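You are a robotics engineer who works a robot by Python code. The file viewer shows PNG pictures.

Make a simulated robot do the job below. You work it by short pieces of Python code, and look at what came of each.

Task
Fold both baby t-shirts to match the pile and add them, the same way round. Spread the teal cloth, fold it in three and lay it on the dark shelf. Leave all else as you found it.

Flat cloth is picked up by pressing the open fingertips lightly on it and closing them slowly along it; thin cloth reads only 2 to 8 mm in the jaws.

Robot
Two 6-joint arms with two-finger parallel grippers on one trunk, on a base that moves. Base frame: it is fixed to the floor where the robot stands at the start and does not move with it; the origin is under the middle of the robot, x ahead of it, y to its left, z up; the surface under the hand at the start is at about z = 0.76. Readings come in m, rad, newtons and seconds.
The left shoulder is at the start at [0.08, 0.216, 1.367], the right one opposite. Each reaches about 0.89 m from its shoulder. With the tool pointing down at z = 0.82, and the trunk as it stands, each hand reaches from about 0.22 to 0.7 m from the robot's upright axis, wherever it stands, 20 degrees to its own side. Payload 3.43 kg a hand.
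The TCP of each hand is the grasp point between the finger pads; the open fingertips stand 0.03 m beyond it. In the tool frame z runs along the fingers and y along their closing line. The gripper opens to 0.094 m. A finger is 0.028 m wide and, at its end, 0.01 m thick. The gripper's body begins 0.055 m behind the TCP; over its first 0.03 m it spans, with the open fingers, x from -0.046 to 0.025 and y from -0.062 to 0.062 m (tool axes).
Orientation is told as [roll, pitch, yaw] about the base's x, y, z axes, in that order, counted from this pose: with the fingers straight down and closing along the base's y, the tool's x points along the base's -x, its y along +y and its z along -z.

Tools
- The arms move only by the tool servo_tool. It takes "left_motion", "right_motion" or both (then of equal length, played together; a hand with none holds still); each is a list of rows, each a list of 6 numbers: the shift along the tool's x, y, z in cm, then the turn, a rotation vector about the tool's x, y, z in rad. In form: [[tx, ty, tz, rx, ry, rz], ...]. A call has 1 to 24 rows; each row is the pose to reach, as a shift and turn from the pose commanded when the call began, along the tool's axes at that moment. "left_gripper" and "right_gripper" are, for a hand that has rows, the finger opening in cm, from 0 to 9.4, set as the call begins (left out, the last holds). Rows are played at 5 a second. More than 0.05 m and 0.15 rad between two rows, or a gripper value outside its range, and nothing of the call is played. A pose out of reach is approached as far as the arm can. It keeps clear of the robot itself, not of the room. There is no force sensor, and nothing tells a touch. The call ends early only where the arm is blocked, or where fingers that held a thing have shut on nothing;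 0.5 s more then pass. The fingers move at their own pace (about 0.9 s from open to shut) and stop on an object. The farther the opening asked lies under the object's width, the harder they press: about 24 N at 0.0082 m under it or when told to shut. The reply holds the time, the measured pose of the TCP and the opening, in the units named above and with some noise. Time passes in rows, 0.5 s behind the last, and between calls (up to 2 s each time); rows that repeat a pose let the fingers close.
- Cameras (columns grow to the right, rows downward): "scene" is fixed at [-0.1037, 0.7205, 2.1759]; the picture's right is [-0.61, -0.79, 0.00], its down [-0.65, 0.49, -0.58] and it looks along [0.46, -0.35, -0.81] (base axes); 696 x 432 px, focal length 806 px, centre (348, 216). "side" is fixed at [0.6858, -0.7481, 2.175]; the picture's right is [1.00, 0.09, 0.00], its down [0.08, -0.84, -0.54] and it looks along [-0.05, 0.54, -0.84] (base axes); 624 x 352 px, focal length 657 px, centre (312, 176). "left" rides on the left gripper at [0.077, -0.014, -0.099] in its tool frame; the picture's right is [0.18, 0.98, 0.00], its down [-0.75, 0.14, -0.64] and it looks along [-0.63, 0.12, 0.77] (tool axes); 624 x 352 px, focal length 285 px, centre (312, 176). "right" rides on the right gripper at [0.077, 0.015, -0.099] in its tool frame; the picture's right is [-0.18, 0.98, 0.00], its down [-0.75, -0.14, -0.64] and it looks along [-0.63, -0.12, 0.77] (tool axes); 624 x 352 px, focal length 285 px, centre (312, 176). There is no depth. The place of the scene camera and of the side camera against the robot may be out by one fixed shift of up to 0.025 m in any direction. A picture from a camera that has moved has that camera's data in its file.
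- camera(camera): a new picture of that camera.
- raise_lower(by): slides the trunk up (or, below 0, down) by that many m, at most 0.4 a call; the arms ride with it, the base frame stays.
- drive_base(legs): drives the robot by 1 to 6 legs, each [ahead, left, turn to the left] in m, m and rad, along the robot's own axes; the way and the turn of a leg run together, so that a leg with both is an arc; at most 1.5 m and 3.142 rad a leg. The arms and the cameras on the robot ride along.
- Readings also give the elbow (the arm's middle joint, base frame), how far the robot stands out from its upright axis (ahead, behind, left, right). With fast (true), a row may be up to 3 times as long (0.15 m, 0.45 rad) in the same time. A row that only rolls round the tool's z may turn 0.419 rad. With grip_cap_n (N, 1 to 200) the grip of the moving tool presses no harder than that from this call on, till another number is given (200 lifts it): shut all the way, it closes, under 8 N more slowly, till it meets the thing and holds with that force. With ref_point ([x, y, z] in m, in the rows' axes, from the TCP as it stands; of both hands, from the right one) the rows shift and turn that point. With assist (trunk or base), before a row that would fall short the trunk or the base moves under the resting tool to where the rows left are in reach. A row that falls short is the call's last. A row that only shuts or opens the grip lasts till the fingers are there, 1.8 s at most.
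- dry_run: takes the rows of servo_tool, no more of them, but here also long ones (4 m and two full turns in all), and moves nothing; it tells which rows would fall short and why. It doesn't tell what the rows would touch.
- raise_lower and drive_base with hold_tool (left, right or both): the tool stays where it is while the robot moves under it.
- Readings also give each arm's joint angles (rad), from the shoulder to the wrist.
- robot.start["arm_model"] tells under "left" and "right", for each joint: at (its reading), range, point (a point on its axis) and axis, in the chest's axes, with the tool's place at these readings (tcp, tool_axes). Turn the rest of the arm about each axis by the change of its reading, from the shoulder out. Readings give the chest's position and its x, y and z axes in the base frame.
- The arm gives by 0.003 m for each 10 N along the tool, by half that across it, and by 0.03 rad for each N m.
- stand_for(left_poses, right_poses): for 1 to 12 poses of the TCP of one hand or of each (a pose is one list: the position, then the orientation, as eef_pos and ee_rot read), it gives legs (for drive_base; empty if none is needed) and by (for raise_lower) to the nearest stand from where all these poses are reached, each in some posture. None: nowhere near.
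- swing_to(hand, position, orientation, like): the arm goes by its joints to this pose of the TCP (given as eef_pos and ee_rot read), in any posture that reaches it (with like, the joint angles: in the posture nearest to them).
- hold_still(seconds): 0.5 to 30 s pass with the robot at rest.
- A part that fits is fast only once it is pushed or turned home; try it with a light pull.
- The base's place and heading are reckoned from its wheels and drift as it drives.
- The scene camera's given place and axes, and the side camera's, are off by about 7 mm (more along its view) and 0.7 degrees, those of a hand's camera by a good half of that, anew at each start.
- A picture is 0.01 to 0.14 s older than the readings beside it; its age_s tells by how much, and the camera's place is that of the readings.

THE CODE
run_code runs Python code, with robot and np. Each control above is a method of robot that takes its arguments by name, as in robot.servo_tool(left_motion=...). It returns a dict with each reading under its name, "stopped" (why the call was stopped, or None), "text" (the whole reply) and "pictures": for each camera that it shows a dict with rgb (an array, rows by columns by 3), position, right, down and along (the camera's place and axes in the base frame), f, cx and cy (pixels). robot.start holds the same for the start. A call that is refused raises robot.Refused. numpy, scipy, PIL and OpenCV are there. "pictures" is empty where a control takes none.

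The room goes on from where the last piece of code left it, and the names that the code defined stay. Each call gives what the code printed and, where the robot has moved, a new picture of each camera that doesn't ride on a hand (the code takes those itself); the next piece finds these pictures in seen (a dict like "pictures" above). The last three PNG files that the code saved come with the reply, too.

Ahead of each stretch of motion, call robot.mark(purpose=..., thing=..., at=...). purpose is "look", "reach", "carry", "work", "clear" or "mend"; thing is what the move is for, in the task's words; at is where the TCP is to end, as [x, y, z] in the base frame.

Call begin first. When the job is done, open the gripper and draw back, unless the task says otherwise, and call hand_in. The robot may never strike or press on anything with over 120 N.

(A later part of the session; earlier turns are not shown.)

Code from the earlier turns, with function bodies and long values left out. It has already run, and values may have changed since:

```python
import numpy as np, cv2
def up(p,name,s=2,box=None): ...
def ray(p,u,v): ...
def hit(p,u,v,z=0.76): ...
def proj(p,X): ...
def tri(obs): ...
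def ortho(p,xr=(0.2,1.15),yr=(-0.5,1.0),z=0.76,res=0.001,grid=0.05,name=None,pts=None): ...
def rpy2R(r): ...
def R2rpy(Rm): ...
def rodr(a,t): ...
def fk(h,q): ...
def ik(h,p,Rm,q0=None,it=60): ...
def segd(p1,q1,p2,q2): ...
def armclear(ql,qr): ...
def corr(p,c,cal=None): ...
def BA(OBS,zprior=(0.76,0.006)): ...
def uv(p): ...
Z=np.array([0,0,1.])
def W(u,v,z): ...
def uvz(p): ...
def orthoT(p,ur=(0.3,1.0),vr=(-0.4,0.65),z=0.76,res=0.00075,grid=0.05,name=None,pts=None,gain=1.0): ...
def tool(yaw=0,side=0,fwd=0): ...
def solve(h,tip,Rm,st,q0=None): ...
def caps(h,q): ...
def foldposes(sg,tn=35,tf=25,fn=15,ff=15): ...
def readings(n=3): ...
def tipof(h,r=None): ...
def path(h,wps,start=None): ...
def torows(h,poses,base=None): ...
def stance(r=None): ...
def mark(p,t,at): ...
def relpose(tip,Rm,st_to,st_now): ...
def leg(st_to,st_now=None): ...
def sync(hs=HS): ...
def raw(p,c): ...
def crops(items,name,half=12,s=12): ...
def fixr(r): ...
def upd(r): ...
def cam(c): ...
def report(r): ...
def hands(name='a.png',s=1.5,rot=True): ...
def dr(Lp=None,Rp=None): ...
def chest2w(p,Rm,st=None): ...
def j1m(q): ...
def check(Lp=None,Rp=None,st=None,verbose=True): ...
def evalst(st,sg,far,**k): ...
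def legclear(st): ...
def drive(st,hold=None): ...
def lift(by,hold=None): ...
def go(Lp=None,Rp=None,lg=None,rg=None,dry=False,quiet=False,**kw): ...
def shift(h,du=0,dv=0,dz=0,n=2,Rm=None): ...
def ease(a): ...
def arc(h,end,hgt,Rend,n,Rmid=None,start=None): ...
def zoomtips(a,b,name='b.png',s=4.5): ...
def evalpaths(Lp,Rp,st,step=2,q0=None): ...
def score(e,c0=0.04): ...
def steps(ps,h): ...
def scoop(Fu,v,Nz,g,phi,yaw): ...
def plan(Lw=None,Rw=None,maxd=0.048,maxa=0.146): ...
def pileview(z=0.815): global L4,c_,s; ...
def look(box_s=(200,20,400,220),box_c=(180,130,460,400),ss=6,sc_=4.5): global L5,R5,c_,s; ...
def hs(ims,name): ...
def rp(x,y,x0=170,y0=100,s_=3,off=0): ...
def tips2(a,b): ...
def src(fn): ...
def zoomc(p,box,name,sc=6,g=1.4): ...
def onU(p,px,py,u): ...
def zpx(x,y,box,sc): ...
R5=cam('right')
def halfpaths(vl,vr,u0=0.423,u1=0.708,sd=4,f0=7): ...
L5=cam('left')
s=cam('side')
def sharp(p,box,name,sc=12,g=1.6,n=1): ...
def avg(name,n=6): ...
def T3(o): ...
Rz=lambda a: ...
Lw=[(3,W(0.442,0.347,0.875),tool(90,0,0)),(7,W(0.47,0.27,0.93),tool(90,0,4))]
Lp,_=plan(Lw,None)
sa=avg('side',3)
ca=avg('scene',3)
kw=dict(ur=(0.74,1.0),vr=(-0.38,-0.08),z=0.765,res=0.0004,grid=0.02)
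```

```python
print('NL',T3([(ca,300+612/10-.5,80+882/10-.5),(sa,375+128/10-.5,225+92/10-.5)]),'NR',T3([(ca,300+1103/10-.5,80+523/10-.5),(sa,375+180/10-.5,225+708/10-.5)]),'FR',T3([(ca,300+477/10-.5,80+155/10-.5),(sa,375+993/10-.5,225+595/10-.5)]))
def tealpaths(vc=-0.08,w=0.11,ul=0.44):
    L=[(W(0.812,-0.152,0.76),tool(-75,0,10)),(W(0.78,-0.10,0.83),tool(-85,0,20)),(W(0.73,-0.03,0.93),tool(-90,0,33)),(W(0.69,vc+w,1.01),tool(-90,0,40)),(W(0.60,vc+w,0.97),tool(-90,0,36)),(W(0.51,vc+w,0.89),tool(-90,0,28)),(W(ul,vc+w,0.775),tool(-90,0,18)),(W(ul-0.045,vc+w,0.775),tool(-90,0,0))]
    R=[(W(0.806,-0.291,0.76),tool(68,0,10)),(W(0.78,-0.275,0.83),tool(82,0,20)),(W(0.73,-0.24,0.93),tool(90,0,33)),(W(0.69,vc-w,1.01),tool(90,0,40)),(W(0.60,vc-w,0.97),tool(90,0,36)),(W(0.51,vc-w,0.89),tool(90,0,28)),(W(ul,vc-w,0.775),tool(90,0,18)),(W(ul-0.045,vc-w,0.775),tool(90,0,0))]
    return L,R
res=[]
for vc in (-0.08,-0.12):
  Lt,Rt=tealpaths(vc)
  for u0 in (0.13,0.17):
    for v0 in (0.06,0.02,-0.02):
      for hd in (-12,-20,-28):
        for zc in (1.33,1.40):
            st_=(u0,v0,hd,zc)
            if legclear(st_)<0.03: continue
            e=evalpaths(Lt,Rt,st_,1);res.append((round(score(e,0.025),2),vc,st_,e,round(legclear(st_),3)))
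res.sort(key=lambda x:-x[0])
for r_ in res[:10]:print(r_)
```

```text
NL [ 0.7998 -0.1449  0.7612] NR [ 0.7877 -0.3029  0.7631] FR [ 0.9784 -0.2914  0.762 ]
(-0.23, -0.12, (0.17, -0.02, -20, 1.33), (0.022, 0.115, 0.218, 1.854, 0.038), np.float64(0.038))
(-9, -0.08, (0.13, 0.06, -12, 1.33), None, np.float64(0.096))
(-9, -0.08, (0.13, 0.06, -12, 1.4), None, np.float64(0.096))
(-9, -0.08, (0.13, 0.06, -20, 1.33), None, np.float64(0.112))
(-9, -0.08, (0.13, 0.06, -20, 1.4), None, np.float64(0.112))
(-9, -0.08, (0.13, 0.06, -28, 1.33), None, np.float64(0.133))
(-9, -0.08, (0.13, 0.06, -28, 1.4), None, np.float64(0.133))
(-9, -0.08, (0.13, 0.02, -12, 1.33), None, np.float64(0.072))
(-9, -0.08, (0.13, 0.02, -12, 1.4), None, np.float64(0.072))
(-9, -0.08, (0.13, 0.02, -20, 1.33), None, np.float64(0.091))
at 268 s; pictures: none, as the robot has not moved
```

```python
def perpose(Lt,Rt,st_):
    for a,b in zip(Lt,Rt):
        qa,ea=solve('left',*a,st_);qb,eb=solve('right',*b,st_)
        print(uvz(a[0]).round(3),'L %.3f el %.2f j6 %.2f m %.2f'%(ea,qa[3],qa[5],j1m(qa)),'| R %.3f el %.2f j6 %.2f m %.2f'%(eb,qb[3],qb[5],j1m(qb)),evalpaths([a],[b],st_,1))
Lt,Rt=tealpaths(-0.10)
perpose(Lt,Rt,(0.17,0.02,-20,1.33))
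```

```text
[ 0.812 -0.152  0.76 ] L 0.000 el 0.71 j6 -1.28 m 0.51 | R 0.005 el 0.12 j6 -0.94 m 0.58 None
[ 0.78 -0.1   0.83] L 0.000 el 1.46 j6 -1.55 m 0.58 | R 0.000 el 1.21 j6 -1.39 m 0.62 (0.071, 0.577, 1.213, 1.549, 0.038)
[ 0.73 -0.03  0.93] L 0.000 el 2.06 j6 -1.70 m 0.65 | R 0.000 el 1.82 j6 -1.54 m 0.63 (0.114, 0.627, 1.819, 1.704, 0.048)
[0.69 0.01 1.01] L 0.000 el 2.39 j6 -1.85 m 0.66 | R 0.000 el 2.14 j6 -1.68 m 0.57 (0.124, 0.572, 2.139, 1.846, 0.062)
[0.6  0.01 0.97] L 0.000 el 2.49 j6 -1.88 m 0.48 | R 0.000 el 2.34 j6 -1.70 m 0.69 (0.124, 0.481, 2.337, 1.878, 0.147)
[0.51 0.01 0.89] L 0.000 el 2.43 j6 -1.83 m 0.24 | R 0.000 el 2.37 j6 -1.60 m 0.70 (0.124, 0.241, 2.373, 1.83, 0.24)
[0.44  0.01  0.775] L 0.000 el 2.18 j6 -1.63 m 0.09 | R 0.000 el 2.17 j6 -1.41 m 0.70 (0.124, 0.085, 2.169, 1.631, 0.34)
[0.395 0.01  0.775] L 0.000 el 2.20 j6 -1.76 m 0.22 | R 0.000 el 2.15 j6 -1.79 m 0.70 (0.124, 0.219, 2.15, 1.786, 0.322)
at 268 s; pictures: none, as the robot has not moved
```

```python
res=[]
for vc in (-0.07,-0.11):
  Lt,Rt=tealpaths(vc)
  for v0 in (0.04,0.02,0.0):
      for hd in (-10,-14,-18):
        for zc in (1.27,1.30,1.33):
            st_=(0.17,v0,hd,zc)
            if legclear(st_)<0.03: continue
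            e=evalpaths(Lt,Rt,st_,1);res.append((round(score(e,0.025),2),vc,st_,e,round(float(legclear(st_)),3)))
res.sort(key=lambda x:-x[0])
for r_ in res[:10]:print(r_)
```

```text
(0.88, -0.07, (0.17, 0.02, -14, 1.3), (0.022, 0.103, 0.625, 1.956, 0.038), 0.043)
(0.75, -0.07, (0.17, 0.0, -14, 1.33), (0.022, 0.148, 0.563, 1.82, 0.038), 0.032)
(0.75, -0.11, (0.17, 0.0, -14, 1.33), (0.022, 0.067, 0.563, 1.863, 0.038), 0.032)
(0.74, -0.11, (0.17, 0.0, -14, 1.3), (0.022, 0.067, 0.759, 1.97, 0.038), 0.032)
(0.6, -0.07, (0.17, 0.04, -18, 1.3), (0.022, 0.089, 0.623, 1.977, 0.038), 0.064)
(0.6, -0.11, (0.17, 0.0, -18, 1.3), (0.022, 0.089, 0.688, 1.977, 0.038), 0.041)
(0.52, -0.11, (0.17, 0.02, -14, 1.3), (0.022, 0.036, 0.625, 1.981, 0.038), 0.043)
(0.42, -0.11, (0.17, 0.0, -18, 1.33), (0.022, 0.089, 0.448, 1.866, 0.038), 0.041)
(0.32, -0.11, (0.17, 0.02, -18, 1.3), (0.022, 0.061, 0.661, 1.991, 0.038), 0.052)
(0.31, -0.07, (0.17, 0.04, -14, 1.3), (0.022, 0.067, 0.409, 1.97, 0.038), 0.057)
at 268 s; pictures: none, as the robot has not moved
```

```python
mark('reach','teal cloth: its near corners',W(0.80,-0.22,0.79))
drive((0.17,0.021,-14))
st=stance()
Lw=[(9,W(0.61,-0.04,0.975),tool(-5,2,10)),(18,W(0.65,-0.135,1.003),tool(-75,4,12))]
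Rw=[(18,W(0.65,-0.295,1.003),tool(68,-4,12))]
Lp,Rp=plan(Lw,Rw);print(len(Lp),evalpaths(Lp,Rp,st,1));o=check(Lp,Rp,st)
for dz in (0.05,0.1,0.15,0.19):
    print(dz,evalpaths([(Lp[-1][0]-Z*dz,Lp[-1][1])],[(Rp[-1][0]-Z*dz,Rp[-1][1])],(st[0],st[1],st[2],st[3]-dz),1))
```

```text
left tip [0.582  0.0275 0.9297] err mm [0. 0. 0.] gap 0.0315
right tip [ 0.4866 -0.3075  0.9891] err mm [0. 0. 0.] gap 0.0323
t 270.2 stopped None stance [  0.169   0.019 -14.594   1.5  ]
23 (0.058, 0.341, 1.642, 1.778, 0.043)
ik bad [] | arm clear 22 (np.float64(0.058), 'body', 'body') | shelf 0.043 | end q [-0.57  0.27  0.    1.64 -0.11 -1.72 -0.5 ] [-0.01  0.21  0.    1.73  0.12 -1.75 -1.39]
   chest margin L 0.34 R 0.92 max|j6| 1.75 1.78 min elbow 1.64 1.73
0.05 (0.058, 0.341, 1.642, 1.748, 0.055)
0.1 (0.058, 0.341, 1.642, 1.748, 0.087)
0.15 (0.058, 0.341, 1.642, 1.748, 0.104)
0.19 (0.058, 0.341, 1.642, 1.748, 0.118)
at 270 s; pictures: scene, side
```

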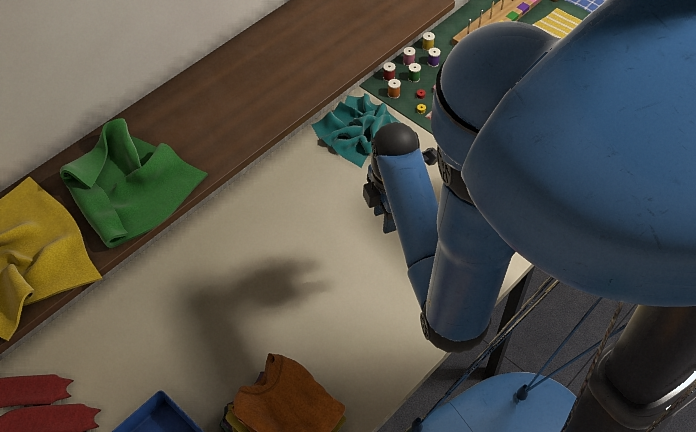

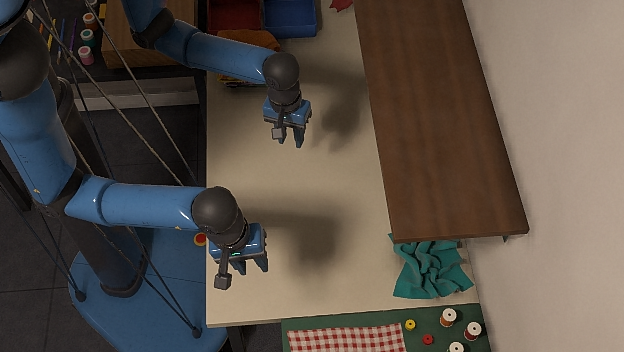

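```python
go(Lp,Rp,lg=4.0,rg=4.0,quiet=True)
lift(-0.19)
st=stance()
Lp,Rp=plan([(7,W(0.811,-0.152,0.80),tool(-75,4,12))],[(7,W(0.806,-0.291,0.80),tool(68,-4,12))])
print(len(Lp),evalpaths(Lp,Rp,st,1))
e=evalpaths(Lp,Rp,st,1)
assert e and e[4]>0.025
go(Lp,Rp)
look(box_s=(300,170,480,320),box_c=(280,60,460,220),ss=6,sc_=6)
kw=dict(ur=(0.74,0.94),vr=(-0.36,-0.10),z=0.762,res=0.0004,grid=0.02)
hs([orthoT(L5,gain=1.4,**kw),orthoT(R5,gain=1.2,**kw)],'b.png')
```

```text
left tip [ 0.6499 -0.1341  0.8142] err mm [0. 0. 0.] gap 0.0405
right tip [ 0.6495 -0.2941  0.8139] err mm [0. 0. 0.] gap 0.0403
t 278.1 stopped None stance [  0.168   0.021 -14.583   1.31 ]
7 (0.037, 0.35, 0.923, 1.737, 0.045)
left tip [ 0.811  -0.1525  0.7996] err mm [-0.  -0.5 -0.4] gap 0.0405
right tip [ 0.8062 -0.291   0.7993] err mm [ 0.2  0.  -0.7] gap 0.0403
t 280.0 stopped None stance [  0.168   0.021 -14.583   1.31 ]
at 280 s; pictures: scene, side, a.png, c.png, b.png
```

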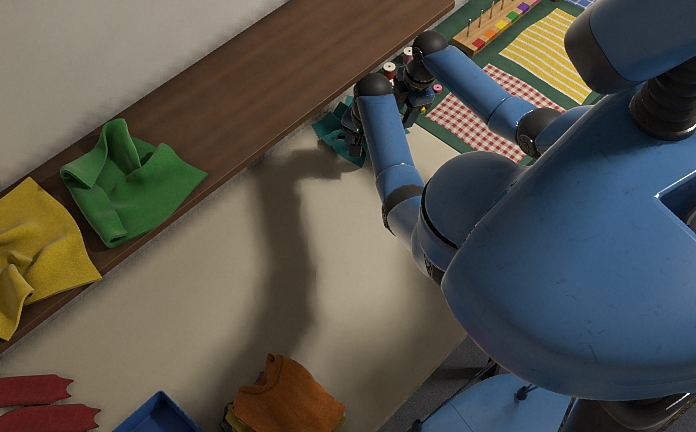

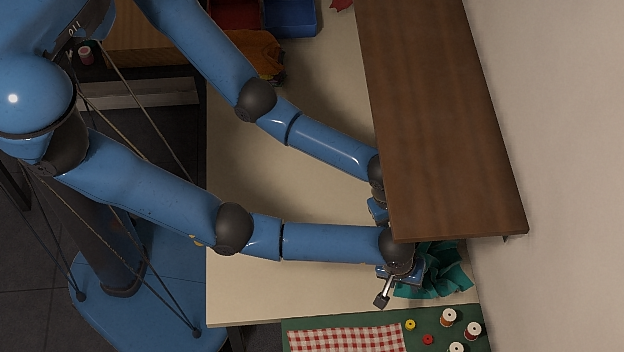

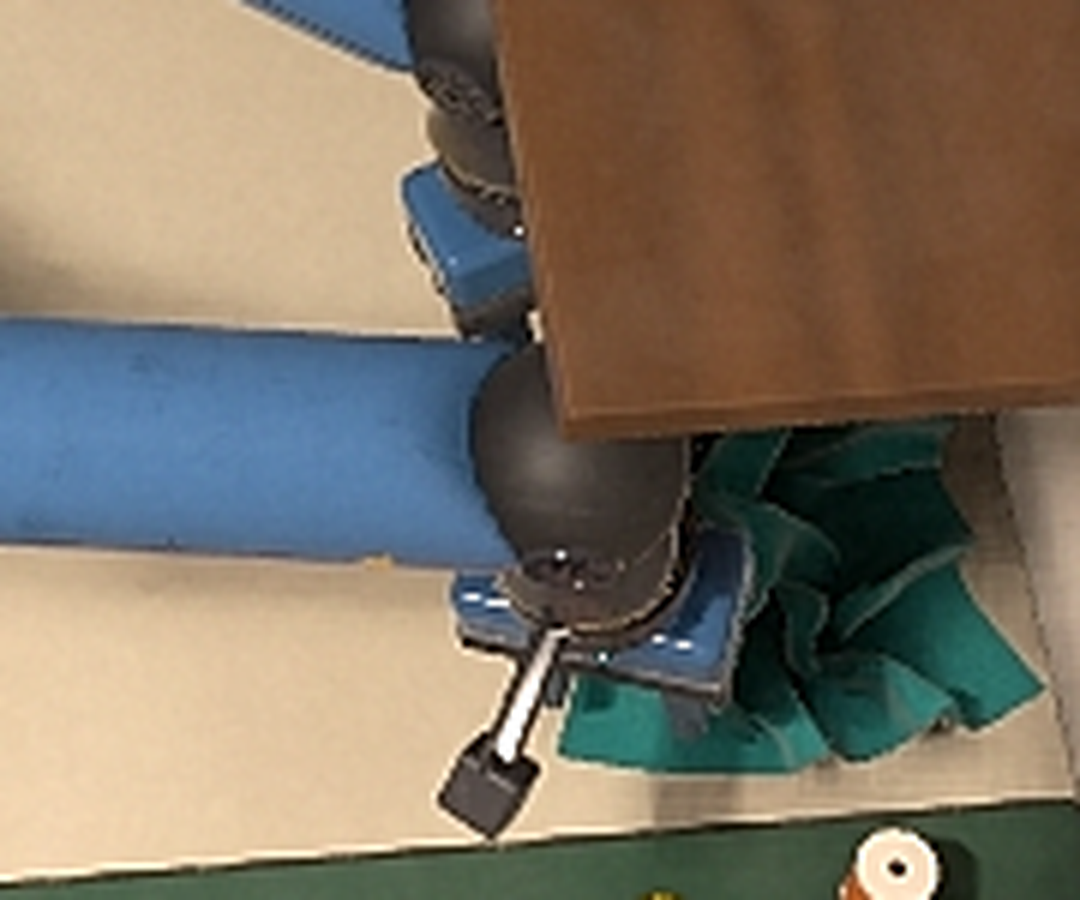

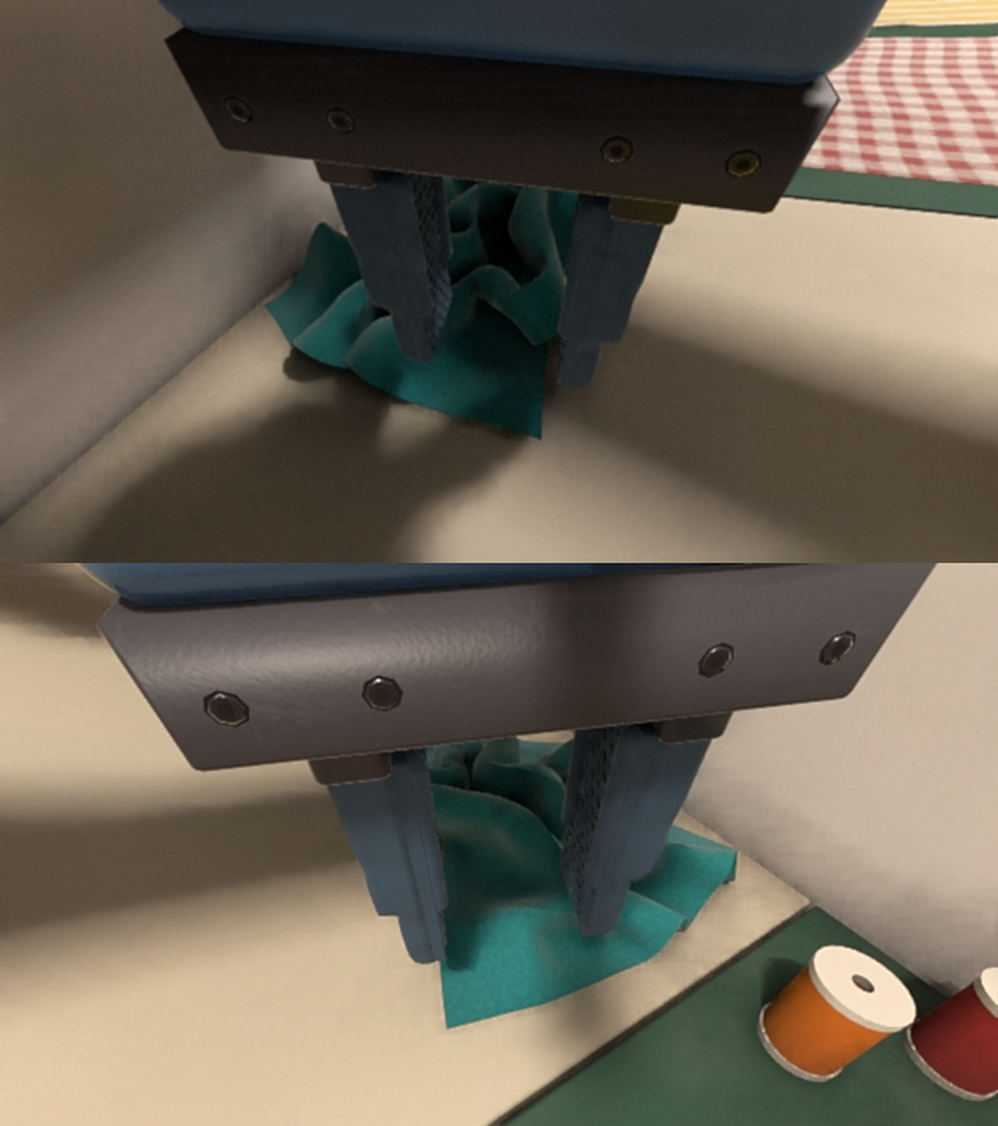

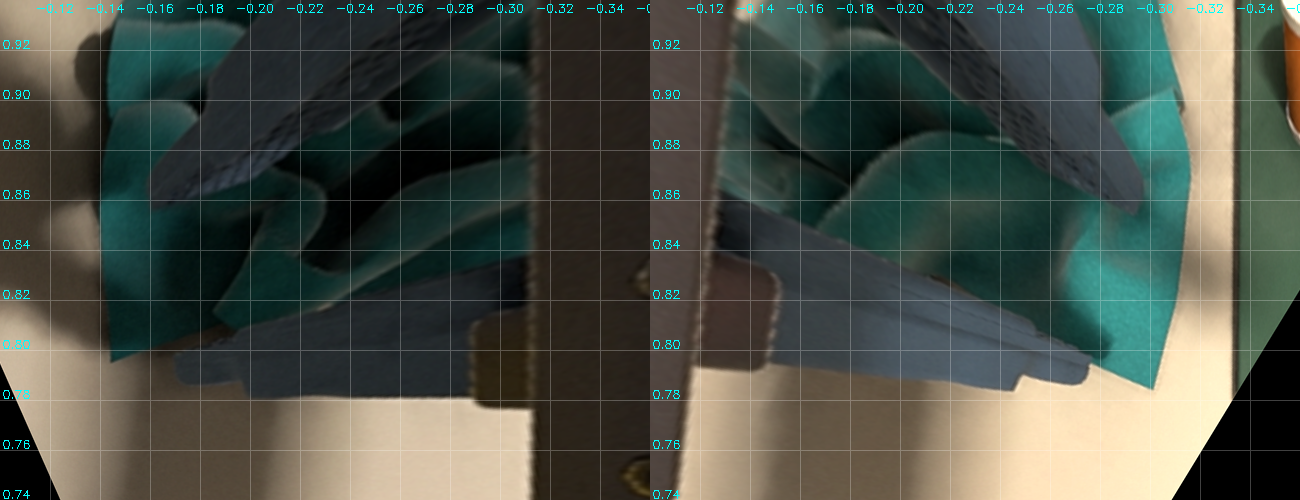

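```python
st=stance()
for f in (0,3,5,7):
    a=(W(0.818,-0.158,0.759),tool(-75,2,f));b=(W(0.815,-0.290,0.759),tool(68,-2,f))
    print(f,evalpaths([a],[b],st,1))
```

```text
0 None
3 None
5 None
7 None
at 280 s; pictures: none, as the robot has not moved
```

```python
for zc in (1.31,1.29,1.272):
  st_=(st[0],st[1],st[2],zc)
  for f in (0,3,6,9):
    a=(W(0.814,-0.158,0.759),tool(-75,2,f));b=(W(0.808,-0.290,0.759),tool(68,0,f))
    qa,ea=solve('left',*a,st_);qb,eb=solve('right',*b,st_)
    print(zc,f,'L %.3f el %.2f | R %.3f el %.2f'%(ea,qa[3],eb,qb[3]),evalpaths([a],[b],st_,1))
```

```text
1.31 0 L 0.023 el 0.06 | R 0.017 el 0.43 None
1.31 3 L 0.015 el 0.18 | R 0.004 el 0.15 None
1.31 6 L 0.001 el 0.22 | R 0.000 el 0.50 None
1.31 9 L 0.000 el 0.50 | R 0.000 el 0.66 (0.019, 0.415, 0.496, 1.269, 0.073)
1.29 0 L 0.015 el 0.16 | R 0.006 el 0.10 None
1.29 3 L 0.001 el 0.22 | R 0.000 el 0.47 (0.019, 0.428, 0.218, 1.319, 0.052)
1.29 6 L 0.000 el 0.52 | R 0.000 el 0.65 (0.019, 0.425, 0.518, 1.352, 0.073)
1.29 9 L 0.000 el 0.65 | R 0.000 el 0.77 (0.019, 0.42, 0.647, 1.355, 0.081)
1.272 0 L 0.002 el 0.22 | R 0.000 el 0.38 None
1.272 3 L 0.000 el 0.50 | R 0.000 el 0.61 (0.019, 0.433, 0.501, 1.416, 0.071)
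1.272 6 L 0.000 el 0.64 | R 0.000 el 0.75 (0.019, 0.428, 0.643, 1.428, 0.08)
1.272 9 L 0.000 el 0.74 | R 0.000 el 0.85 (0.019, 0.422, 0.744, 1.423, 0.085)
at 280 s; pictures: none, as the robot has not moved
```

```python
lift(-0.029)
st=stance()
Lp,Rp=plan([(2,W(0.816,-0.155,0.767),tool(-75,2,5)),(3,W(0.816,-0.155,0.7585),tool(-75,2,4))],[(2,W(0.811,-0.288,0.767),tool(68,-1,5)),(3,W(0.811,-0.288,0.7585),tool(68,-1,4))])
print(len(Lp),evalpaths(Lp,Rp,st,1))
go(Lp,Rp,lg=3.5,rg=3.5)
go(shift('left',-0.001,0,0,1),shift('right',-0.001,0,0,1),lg=1.8,rg=1.8,quiet=True)
go(shift('left',-0.001,0,0.0005,1),shift('right',-0.001,0,0.0005,1),lg=0,rg=0)
L5=cam('left');R5=cam('right')
zoomc(L5,(150,120,470,352),'a.png',4,1.8);zoomc(R5,(150,120,470,352),'b.png',4,1.3)
```

```text
left tip [ 0.8106 -0.1519  0.771 ] err mm [0. 0. 0.] gap 0.0405
right tip [ 0.806  -0.2908  0.7705] err mm [0. 0. 0.] gap 0.0403
t 281.0 stopped None stance [  0.168   0.021 -14.583   1.281]
3 (0.022, 0.435, 0.472, 1.428, 0.069)
left tip [ 0.8161 -0.1556  0.7628] err mm [ 0.1 -0.6  4.3] gap 0.0343
right tip [ 0.811  -0.2883  0.7623] err mm [ 0.  -0.3  3.8] gap 0.0352
t 282.1 stopped None stance [  0.166   0.021 -14.577   1.281]
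left tip [ 0.8144 -0.1555  0.7619] err mm [ 0.4 -0.5  2.9] gap 0.0
right tip [ 0.8082 -0.2885  0.7612] err mm [-0.8 -0.5  2.2] gap 0.0
t 284.1 stopped None stance [  0.167   0.021 -14.577   1.281]
at 284 s; pictures: scene, side, a.png, b.png
```

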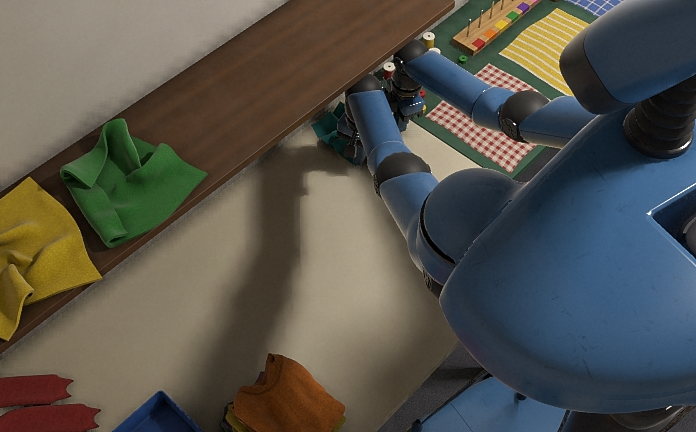

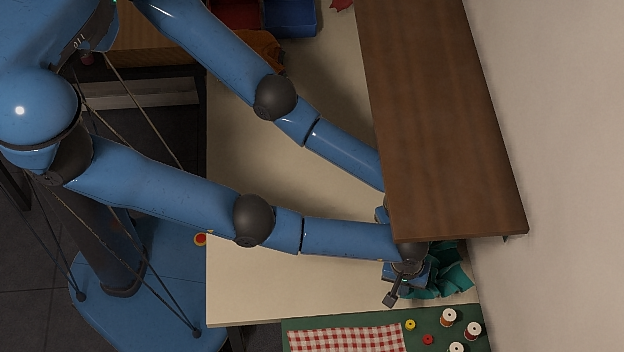

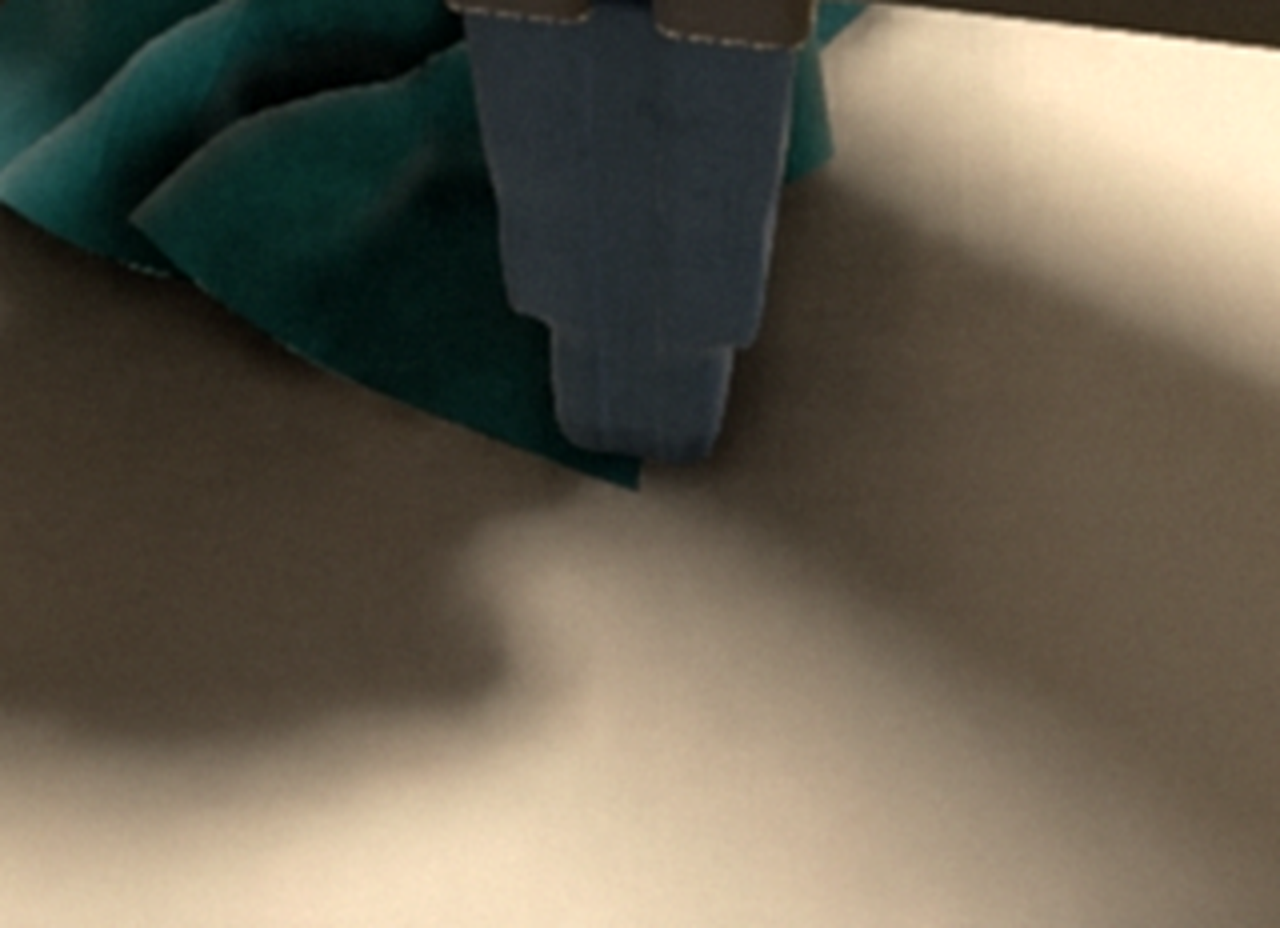

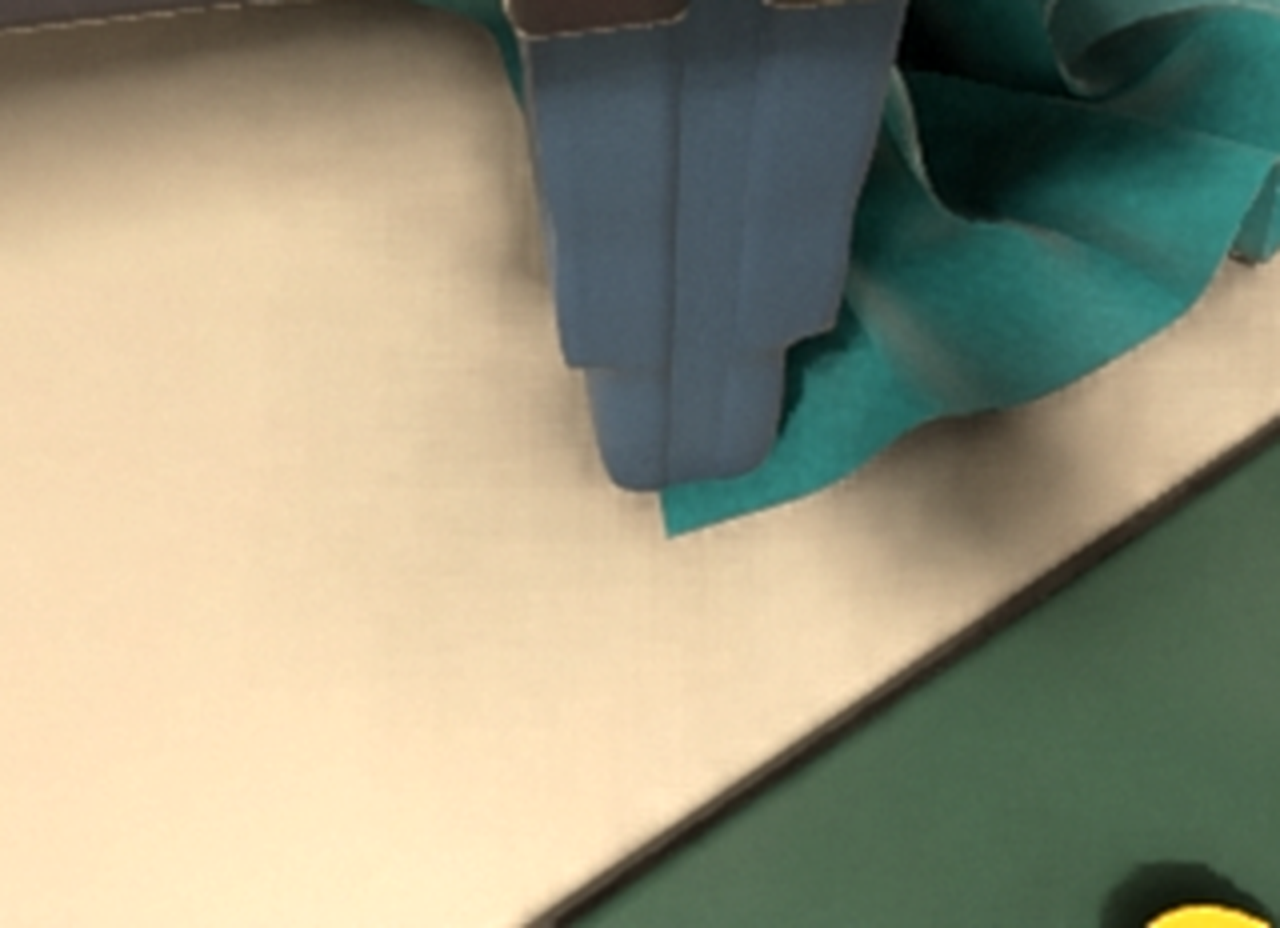

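```python
kw=dict(ur=(0.76,0.92),vr=(-0.34,-0.10),z=0.761,res=0.0003,grid=0.02)
hs([orthoT(L5,gain=2,**kw),orthoT(R5,gain=1.3,**kw)],'a.png')
st=stance()
for u0,zc in ((st[0],1.28),(st[0],1.25),(st[0],1.22),(st[0],1.19),(0.19,1.28),(0.19,1.25)):
    st_=(u0,st[1],st[2],zc)
    a=(W(0.842,-0.155,0.759),tool(-80,0,0));b=(W(0.835,-0.290,0.759),tool(75,0,0))
    qa,ea=solve('left',*a,st_);qb,eb=solve('right',*b,st_)
    print(round(u0,3),zc,'L %.3f el %.2f | R %.3f el %.2f'%(ea,qa[3],eb,qb[3]),evalpaths([a],[b],st_,1),round(legclear(st_),3))
r=robot.hold_still if False else None
print({k:v for k,v in robot.start.items() if k not in ('pictures','arm_model','text')}.keys())
```

```text
0.167 1.28 L 0.033 el 0.03 | R 0.028 el 0.43 None 0.048
0.167 1.25 L 0.022 el 0.04 | R 0.017 el 0.44 None 0.048
0.167 1.22 L 0.012 el 0.16 | R 0.005 el 0.12 None 0.048
0.167 1.19 L 0.000 el 0.30 | R 0.000 el 0.45 (0.025, 0.451, 0.299, 1.516, 0.067) 0.048
0.19 1.28 L 0.021 el 0.17 | R 0.006 el 0.09 None 0.03
0.19 1.25 L 0.001 el 0.22 | R 0.000 el 0.49 None 0.03
dict_keys(['stopped', 't', 'left_eef_pos', 'left_ee_rot', 'left_finger_gap', 'left_joint angles', 'left_elbow', 'right_eef_pos', 'right_ee_rot', 'right_finger_gap', 'right_joint angles', 'right_elbow', 'trunk travel left (down, up)', 'robot x, y, heading', 'stands out', 'chest position', 'chest axes'])
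at 284 s; pictures: a.png
```

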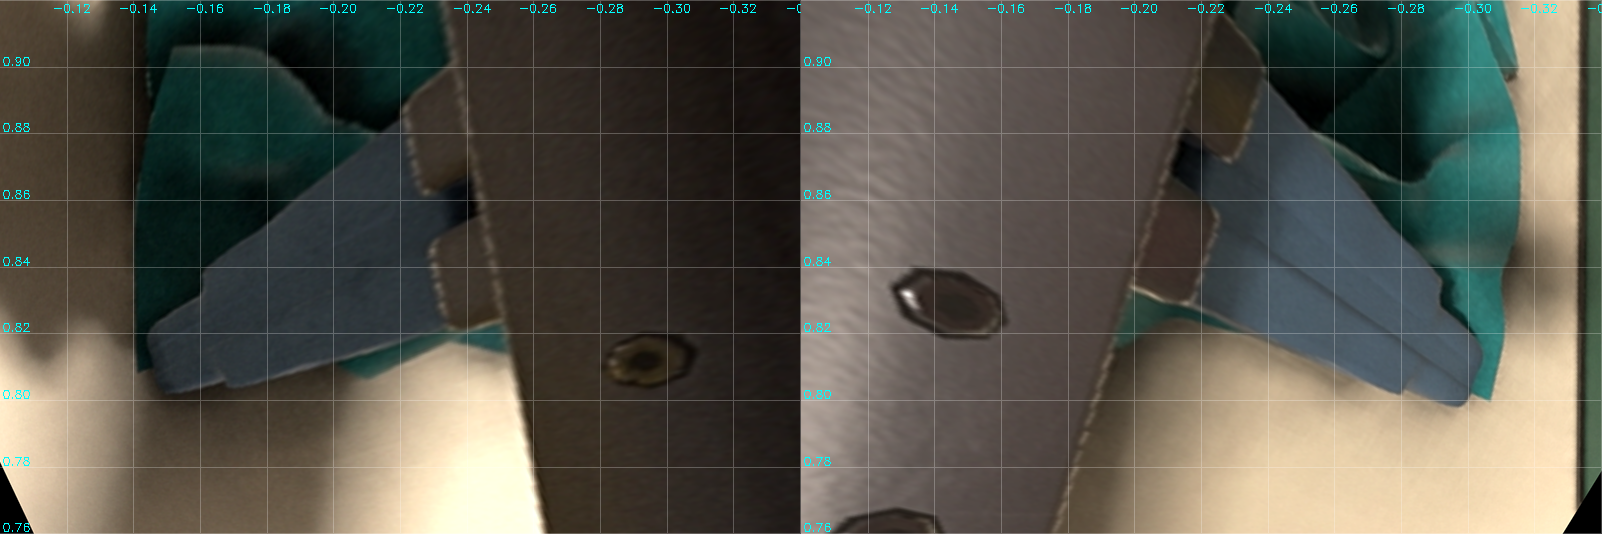

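```python
print(robot.start['trunk travel left (down, up)'])
st=stance()
zf=lambda f:0.759+0.024*np.sin(np.radians(f))
Lw=[(2,W(0.822,-0.154,0.778),tool(-78,1,9)),(4,W(0.843,-0.152,0.778),tool(-80,0,13)),(6,W(0.843,-0.152,zf(13)),tool(-80,0,13))]
Rw=[(2,W(0.816,-0.29,0.778),tool(72,0,9)),(4,W(0.836,-0.298,0.778),tool(75,0,13)),(6,W(0.836,-0.298,zf(13)),tool(75,0,13))]
Lp,Rp=plan(Lw,Rw);print(len(Lp),evalpaths(Lp,Rp,st,1))
L2=[(W(0.843-0.075*a,-0.152+0.035*a,zf(13*(1-a))),tool(-80-5*a,0,13*(1-a))) for a in ease(np.arange(1,7)/6)]
R2=[(W(0.836-0.070*a,-0.298+0.015*a,zf(13*(1-a))),tool(75+6*a,0,13*(1-a))) for a in ease(np.arange(1,7)/6)]
print(evalpaths(L2,R2,st,1))
```

```text
[-0.699, 0.141]
6 (0.023, 0.423, 0.543, 1.422, 0.065)
(0.038, 0.428, 0.607, 1.607, 0.076)
at 284 s; pictures: none, as the robot has not moved
```

```python
mark('mend','teal cloth: missed corners, slide them out to pinch',W(0.767,-0.20,0.79))
go(Lp,Rp,lg=3.2,rg=3.2)
L5=cam('left');R5=cam('right')
up(np.clip(np.vstack([L5['rgb'][::-1,::-1]*1.7,R5['rgb'][::-1,::-1]*1.2]),0,255).astype(np.uint8),'a.png',1.6)
```

```text
left tip [ 0.8431 -0.1524  0.7674] err mm [ 0.1 -0.4  3. ] gap 0.0318
right tip [ 0.8355 -0.2984  0.7668] err mm [-0.5 -0.4  2.4] gap 0.032
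t 285.7 stopped None stance [  0.166   0.021 -14.583   1.281]
at 286 s; pictures: scene, side, a.png
```

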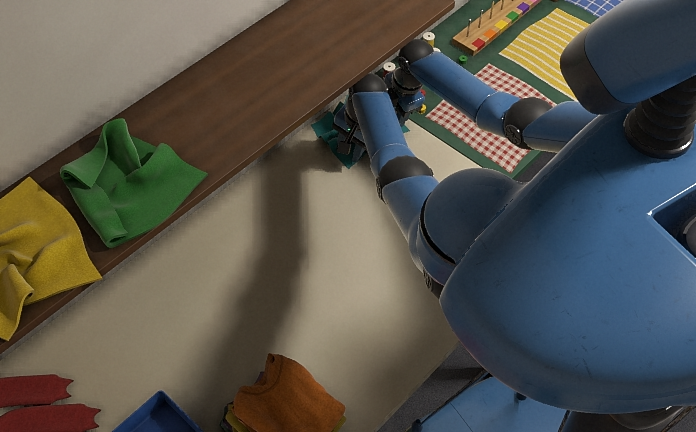

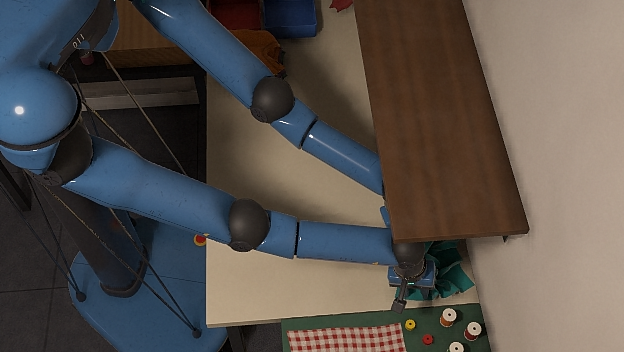

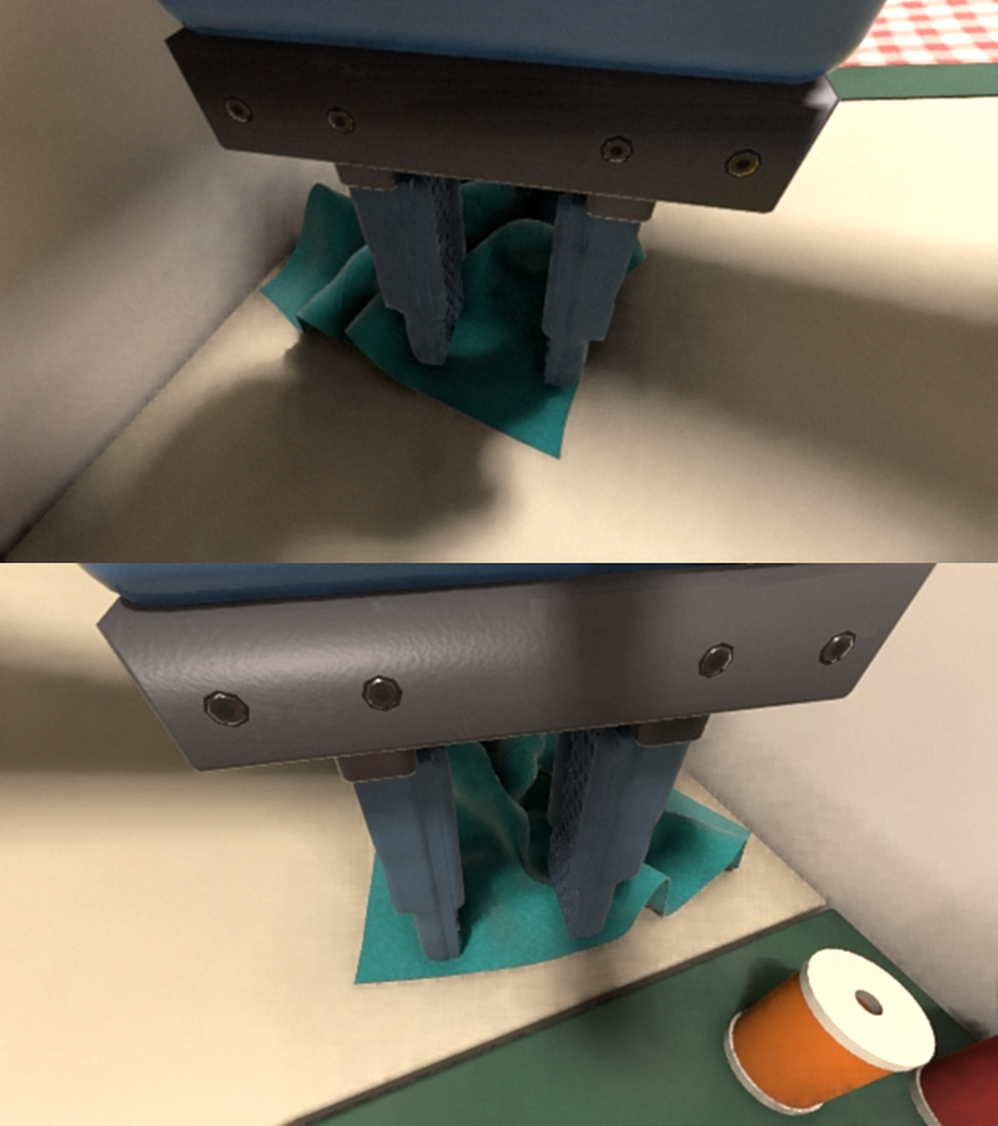

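```python
go(L2,R2)
L5=cam('left');R5=cam('right')
up(np.clip(np.vstack([L5['rgb'][::-1,::-1]*1.7,R5['rgb'][::-1,::-1]*1.2]),0,255).astype(np.uint8),'a.png',1.6)
```

```text
left tip [ 0.7688 -0.1176  0.7615] err mm [ 0.8 -0.6  2.5] gap 0.032
right tip [ 0.7663 -0.2839  0.7608] err mm [ 0.3 -0.9  1.8] gap 0.032
t 287.2 stopped None stance [  0.167   0.021 -14.583   1.281]
at 287 s; pictures: scene, side, a.png
```

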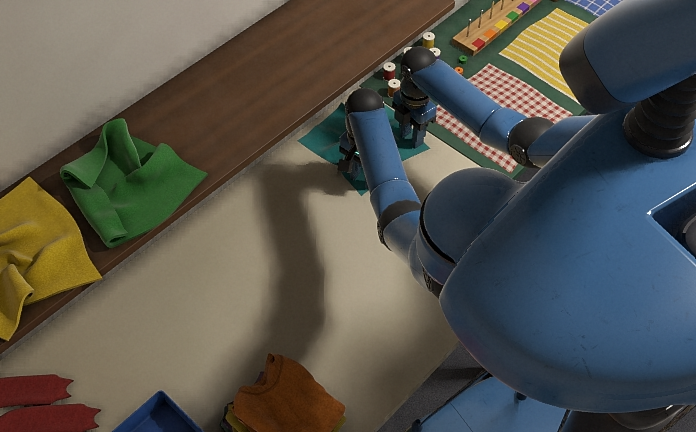

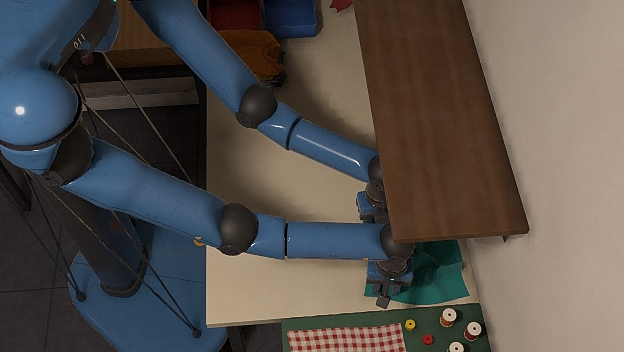

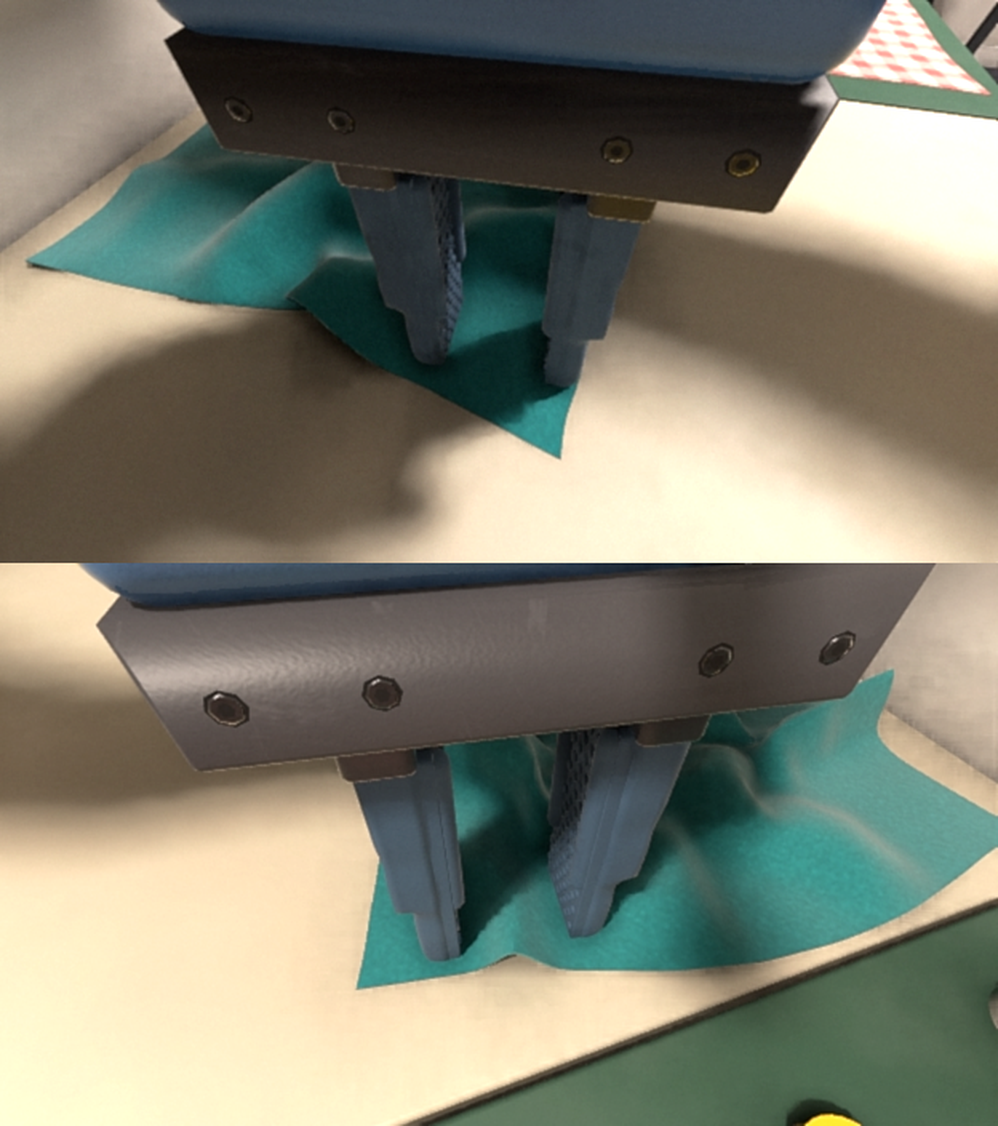

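```python
go(shift('left',-0.001,0,0,1),shift('right',-0.001,0,-0.0003,1),lg=1.7,rg=1.7,quiet=True)
go(shift('left',-0.001,0,0.0003,1),shift('right',-0.001,0,0.0003,1),lg=0,rg=0)
L5=cam('left');R5=cam('right')
up(np.clip(np.vstack([L5['rgb'][::-1,::-1]*1.7,R5['rgb'][::-1,::-1]*1.2]),0,255).astype(np.uint8),'a.png',1.6)
kw=dict(ur=(0.70,1.0),vr=(-0.36,-0.04),z=0.762,res=0.0005,grid=0.02)
hs([orthoT(L5,gain=1.7,**kw),orthoT(R5,gain=1.2,**kw)],'b.png')
```

```text
left tip [ 0.767  -0.1175  0.7614] err mm [ 1.  -0.5  2.1] gap 0.002
right tip [ 0.7642 -0.2836  0.7608] err mm [ 0.2 -0.6  1.8] gap 0.002
t 288.7 stopped None stance [  0.167   0.021 -14.583   1.281]
at 289 s; pictures: scene, side, a.png, b.png
```

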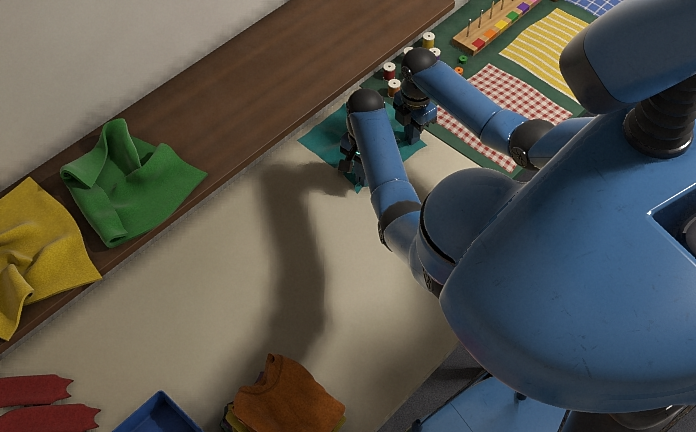

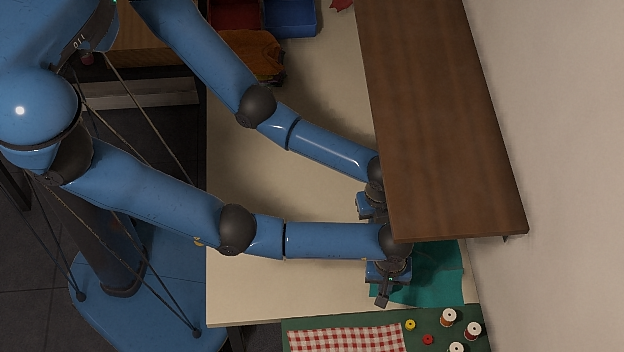

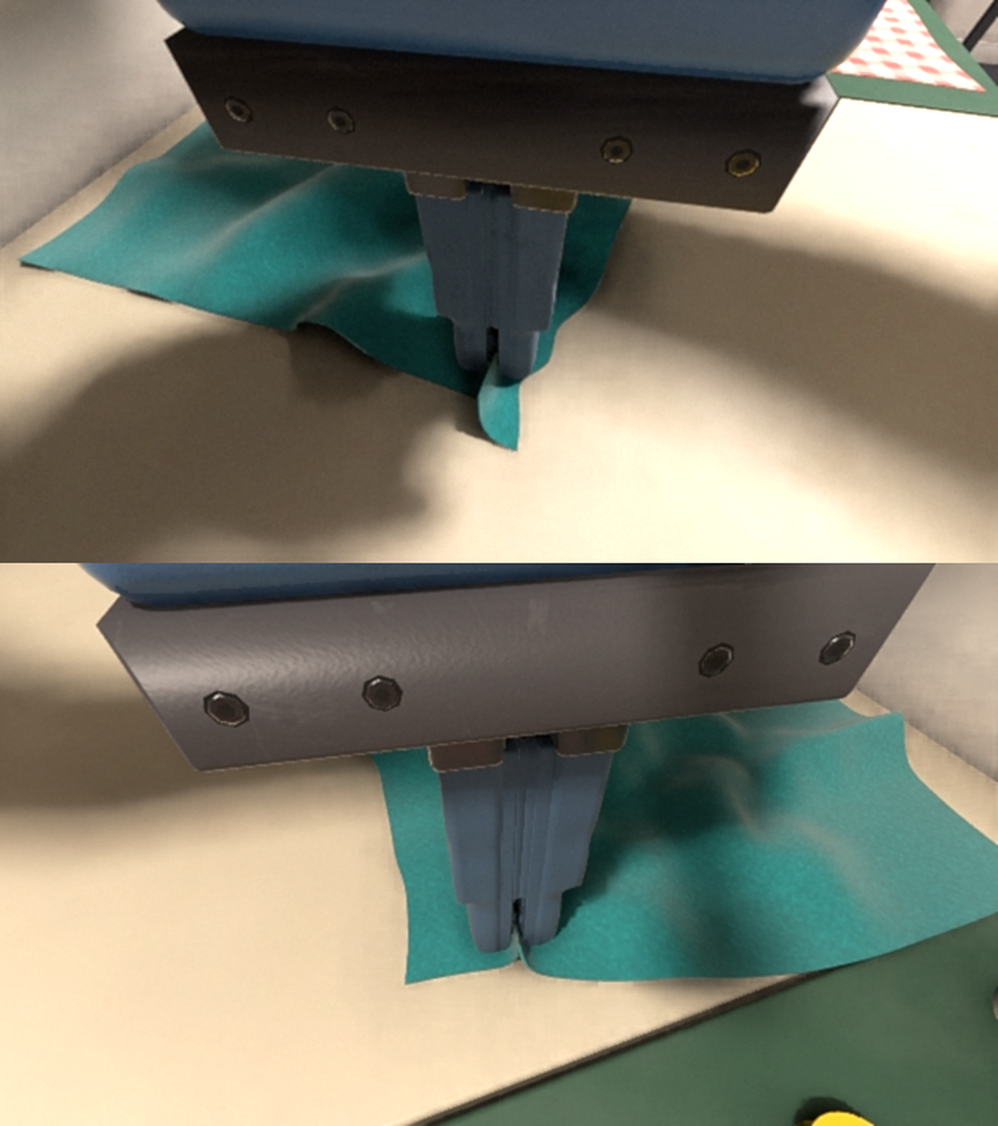

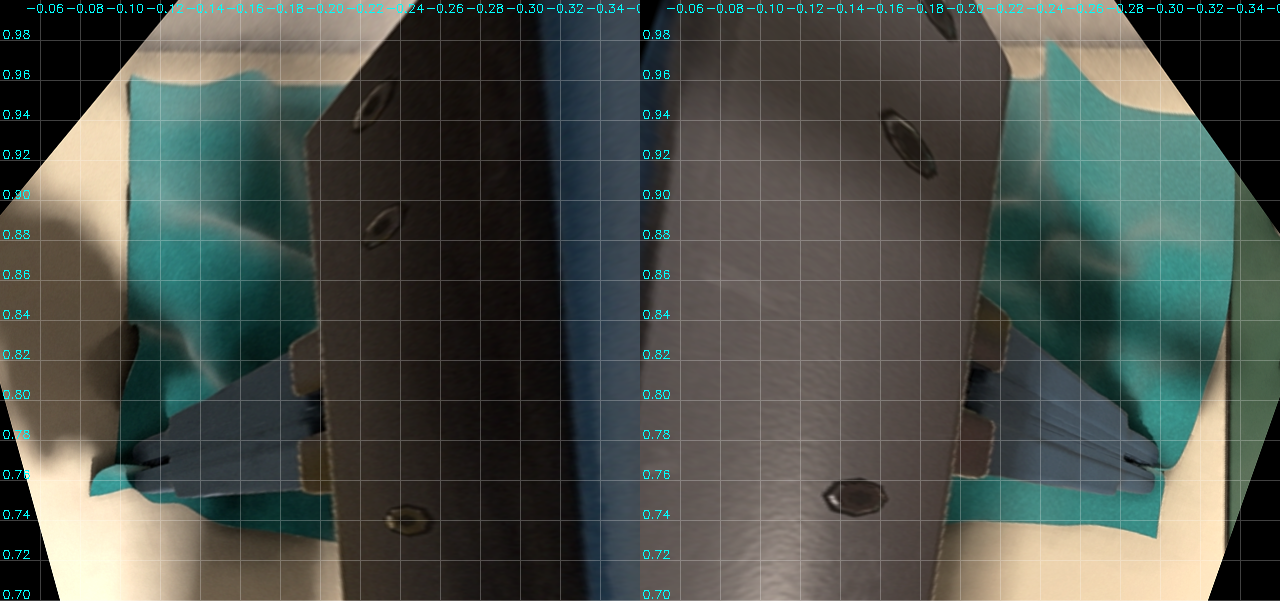

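```python
st=stance()
Lw=[(3,W(0.745,-0.085,0.79),tool(-86,0,5)),(9,W(0.60,0.0,0.81),tool(-88,0,10)),(15,W(0.465,0.018,0.775),tool(-90,0,4))]
Rw=[(3,W(0.748,-0.268,0.79),tool(84,0,5)),(9,W(0.61,-0.19,0.81),tool(88,0,10)),(15,W(0.478,-0.174,0.775),tool(90,0,4))]
Lp,Rp=plan(Lw,Rw);print(len(Lp),evalpaths(Lp,Rp,st,1))
mark('work','teal cloth: spread it',W(0.47,-0.078,0.805))
go(Lp,Rp)
look(box_s=(200,130,400,290),box_c=(280,100,480,300),ss=6,sc_=5)
hs([orthoT(s,ur=(0.35,0.85),vr=(-0.34,0.25),z=0.762,res=0.0005,gain=1.3)],'a.png')
```

```text
15 (0.065, 0.398, 0.964, 1.962, 0.053)
left tip [0.4648 0.0187 0.7748] err mm [-0.2  0.7 -0.2] gap 0.002
right tip [ 0.4769 -0.1749  0.775 ] err mm [-1.1 -0.9 -0. ] gap 0.002
t 292.0 stopped None stance [  0.168   0.021 -14.583   1.281]
at 292 s; pictures: scene, side, b.png, c.png, a.png
```

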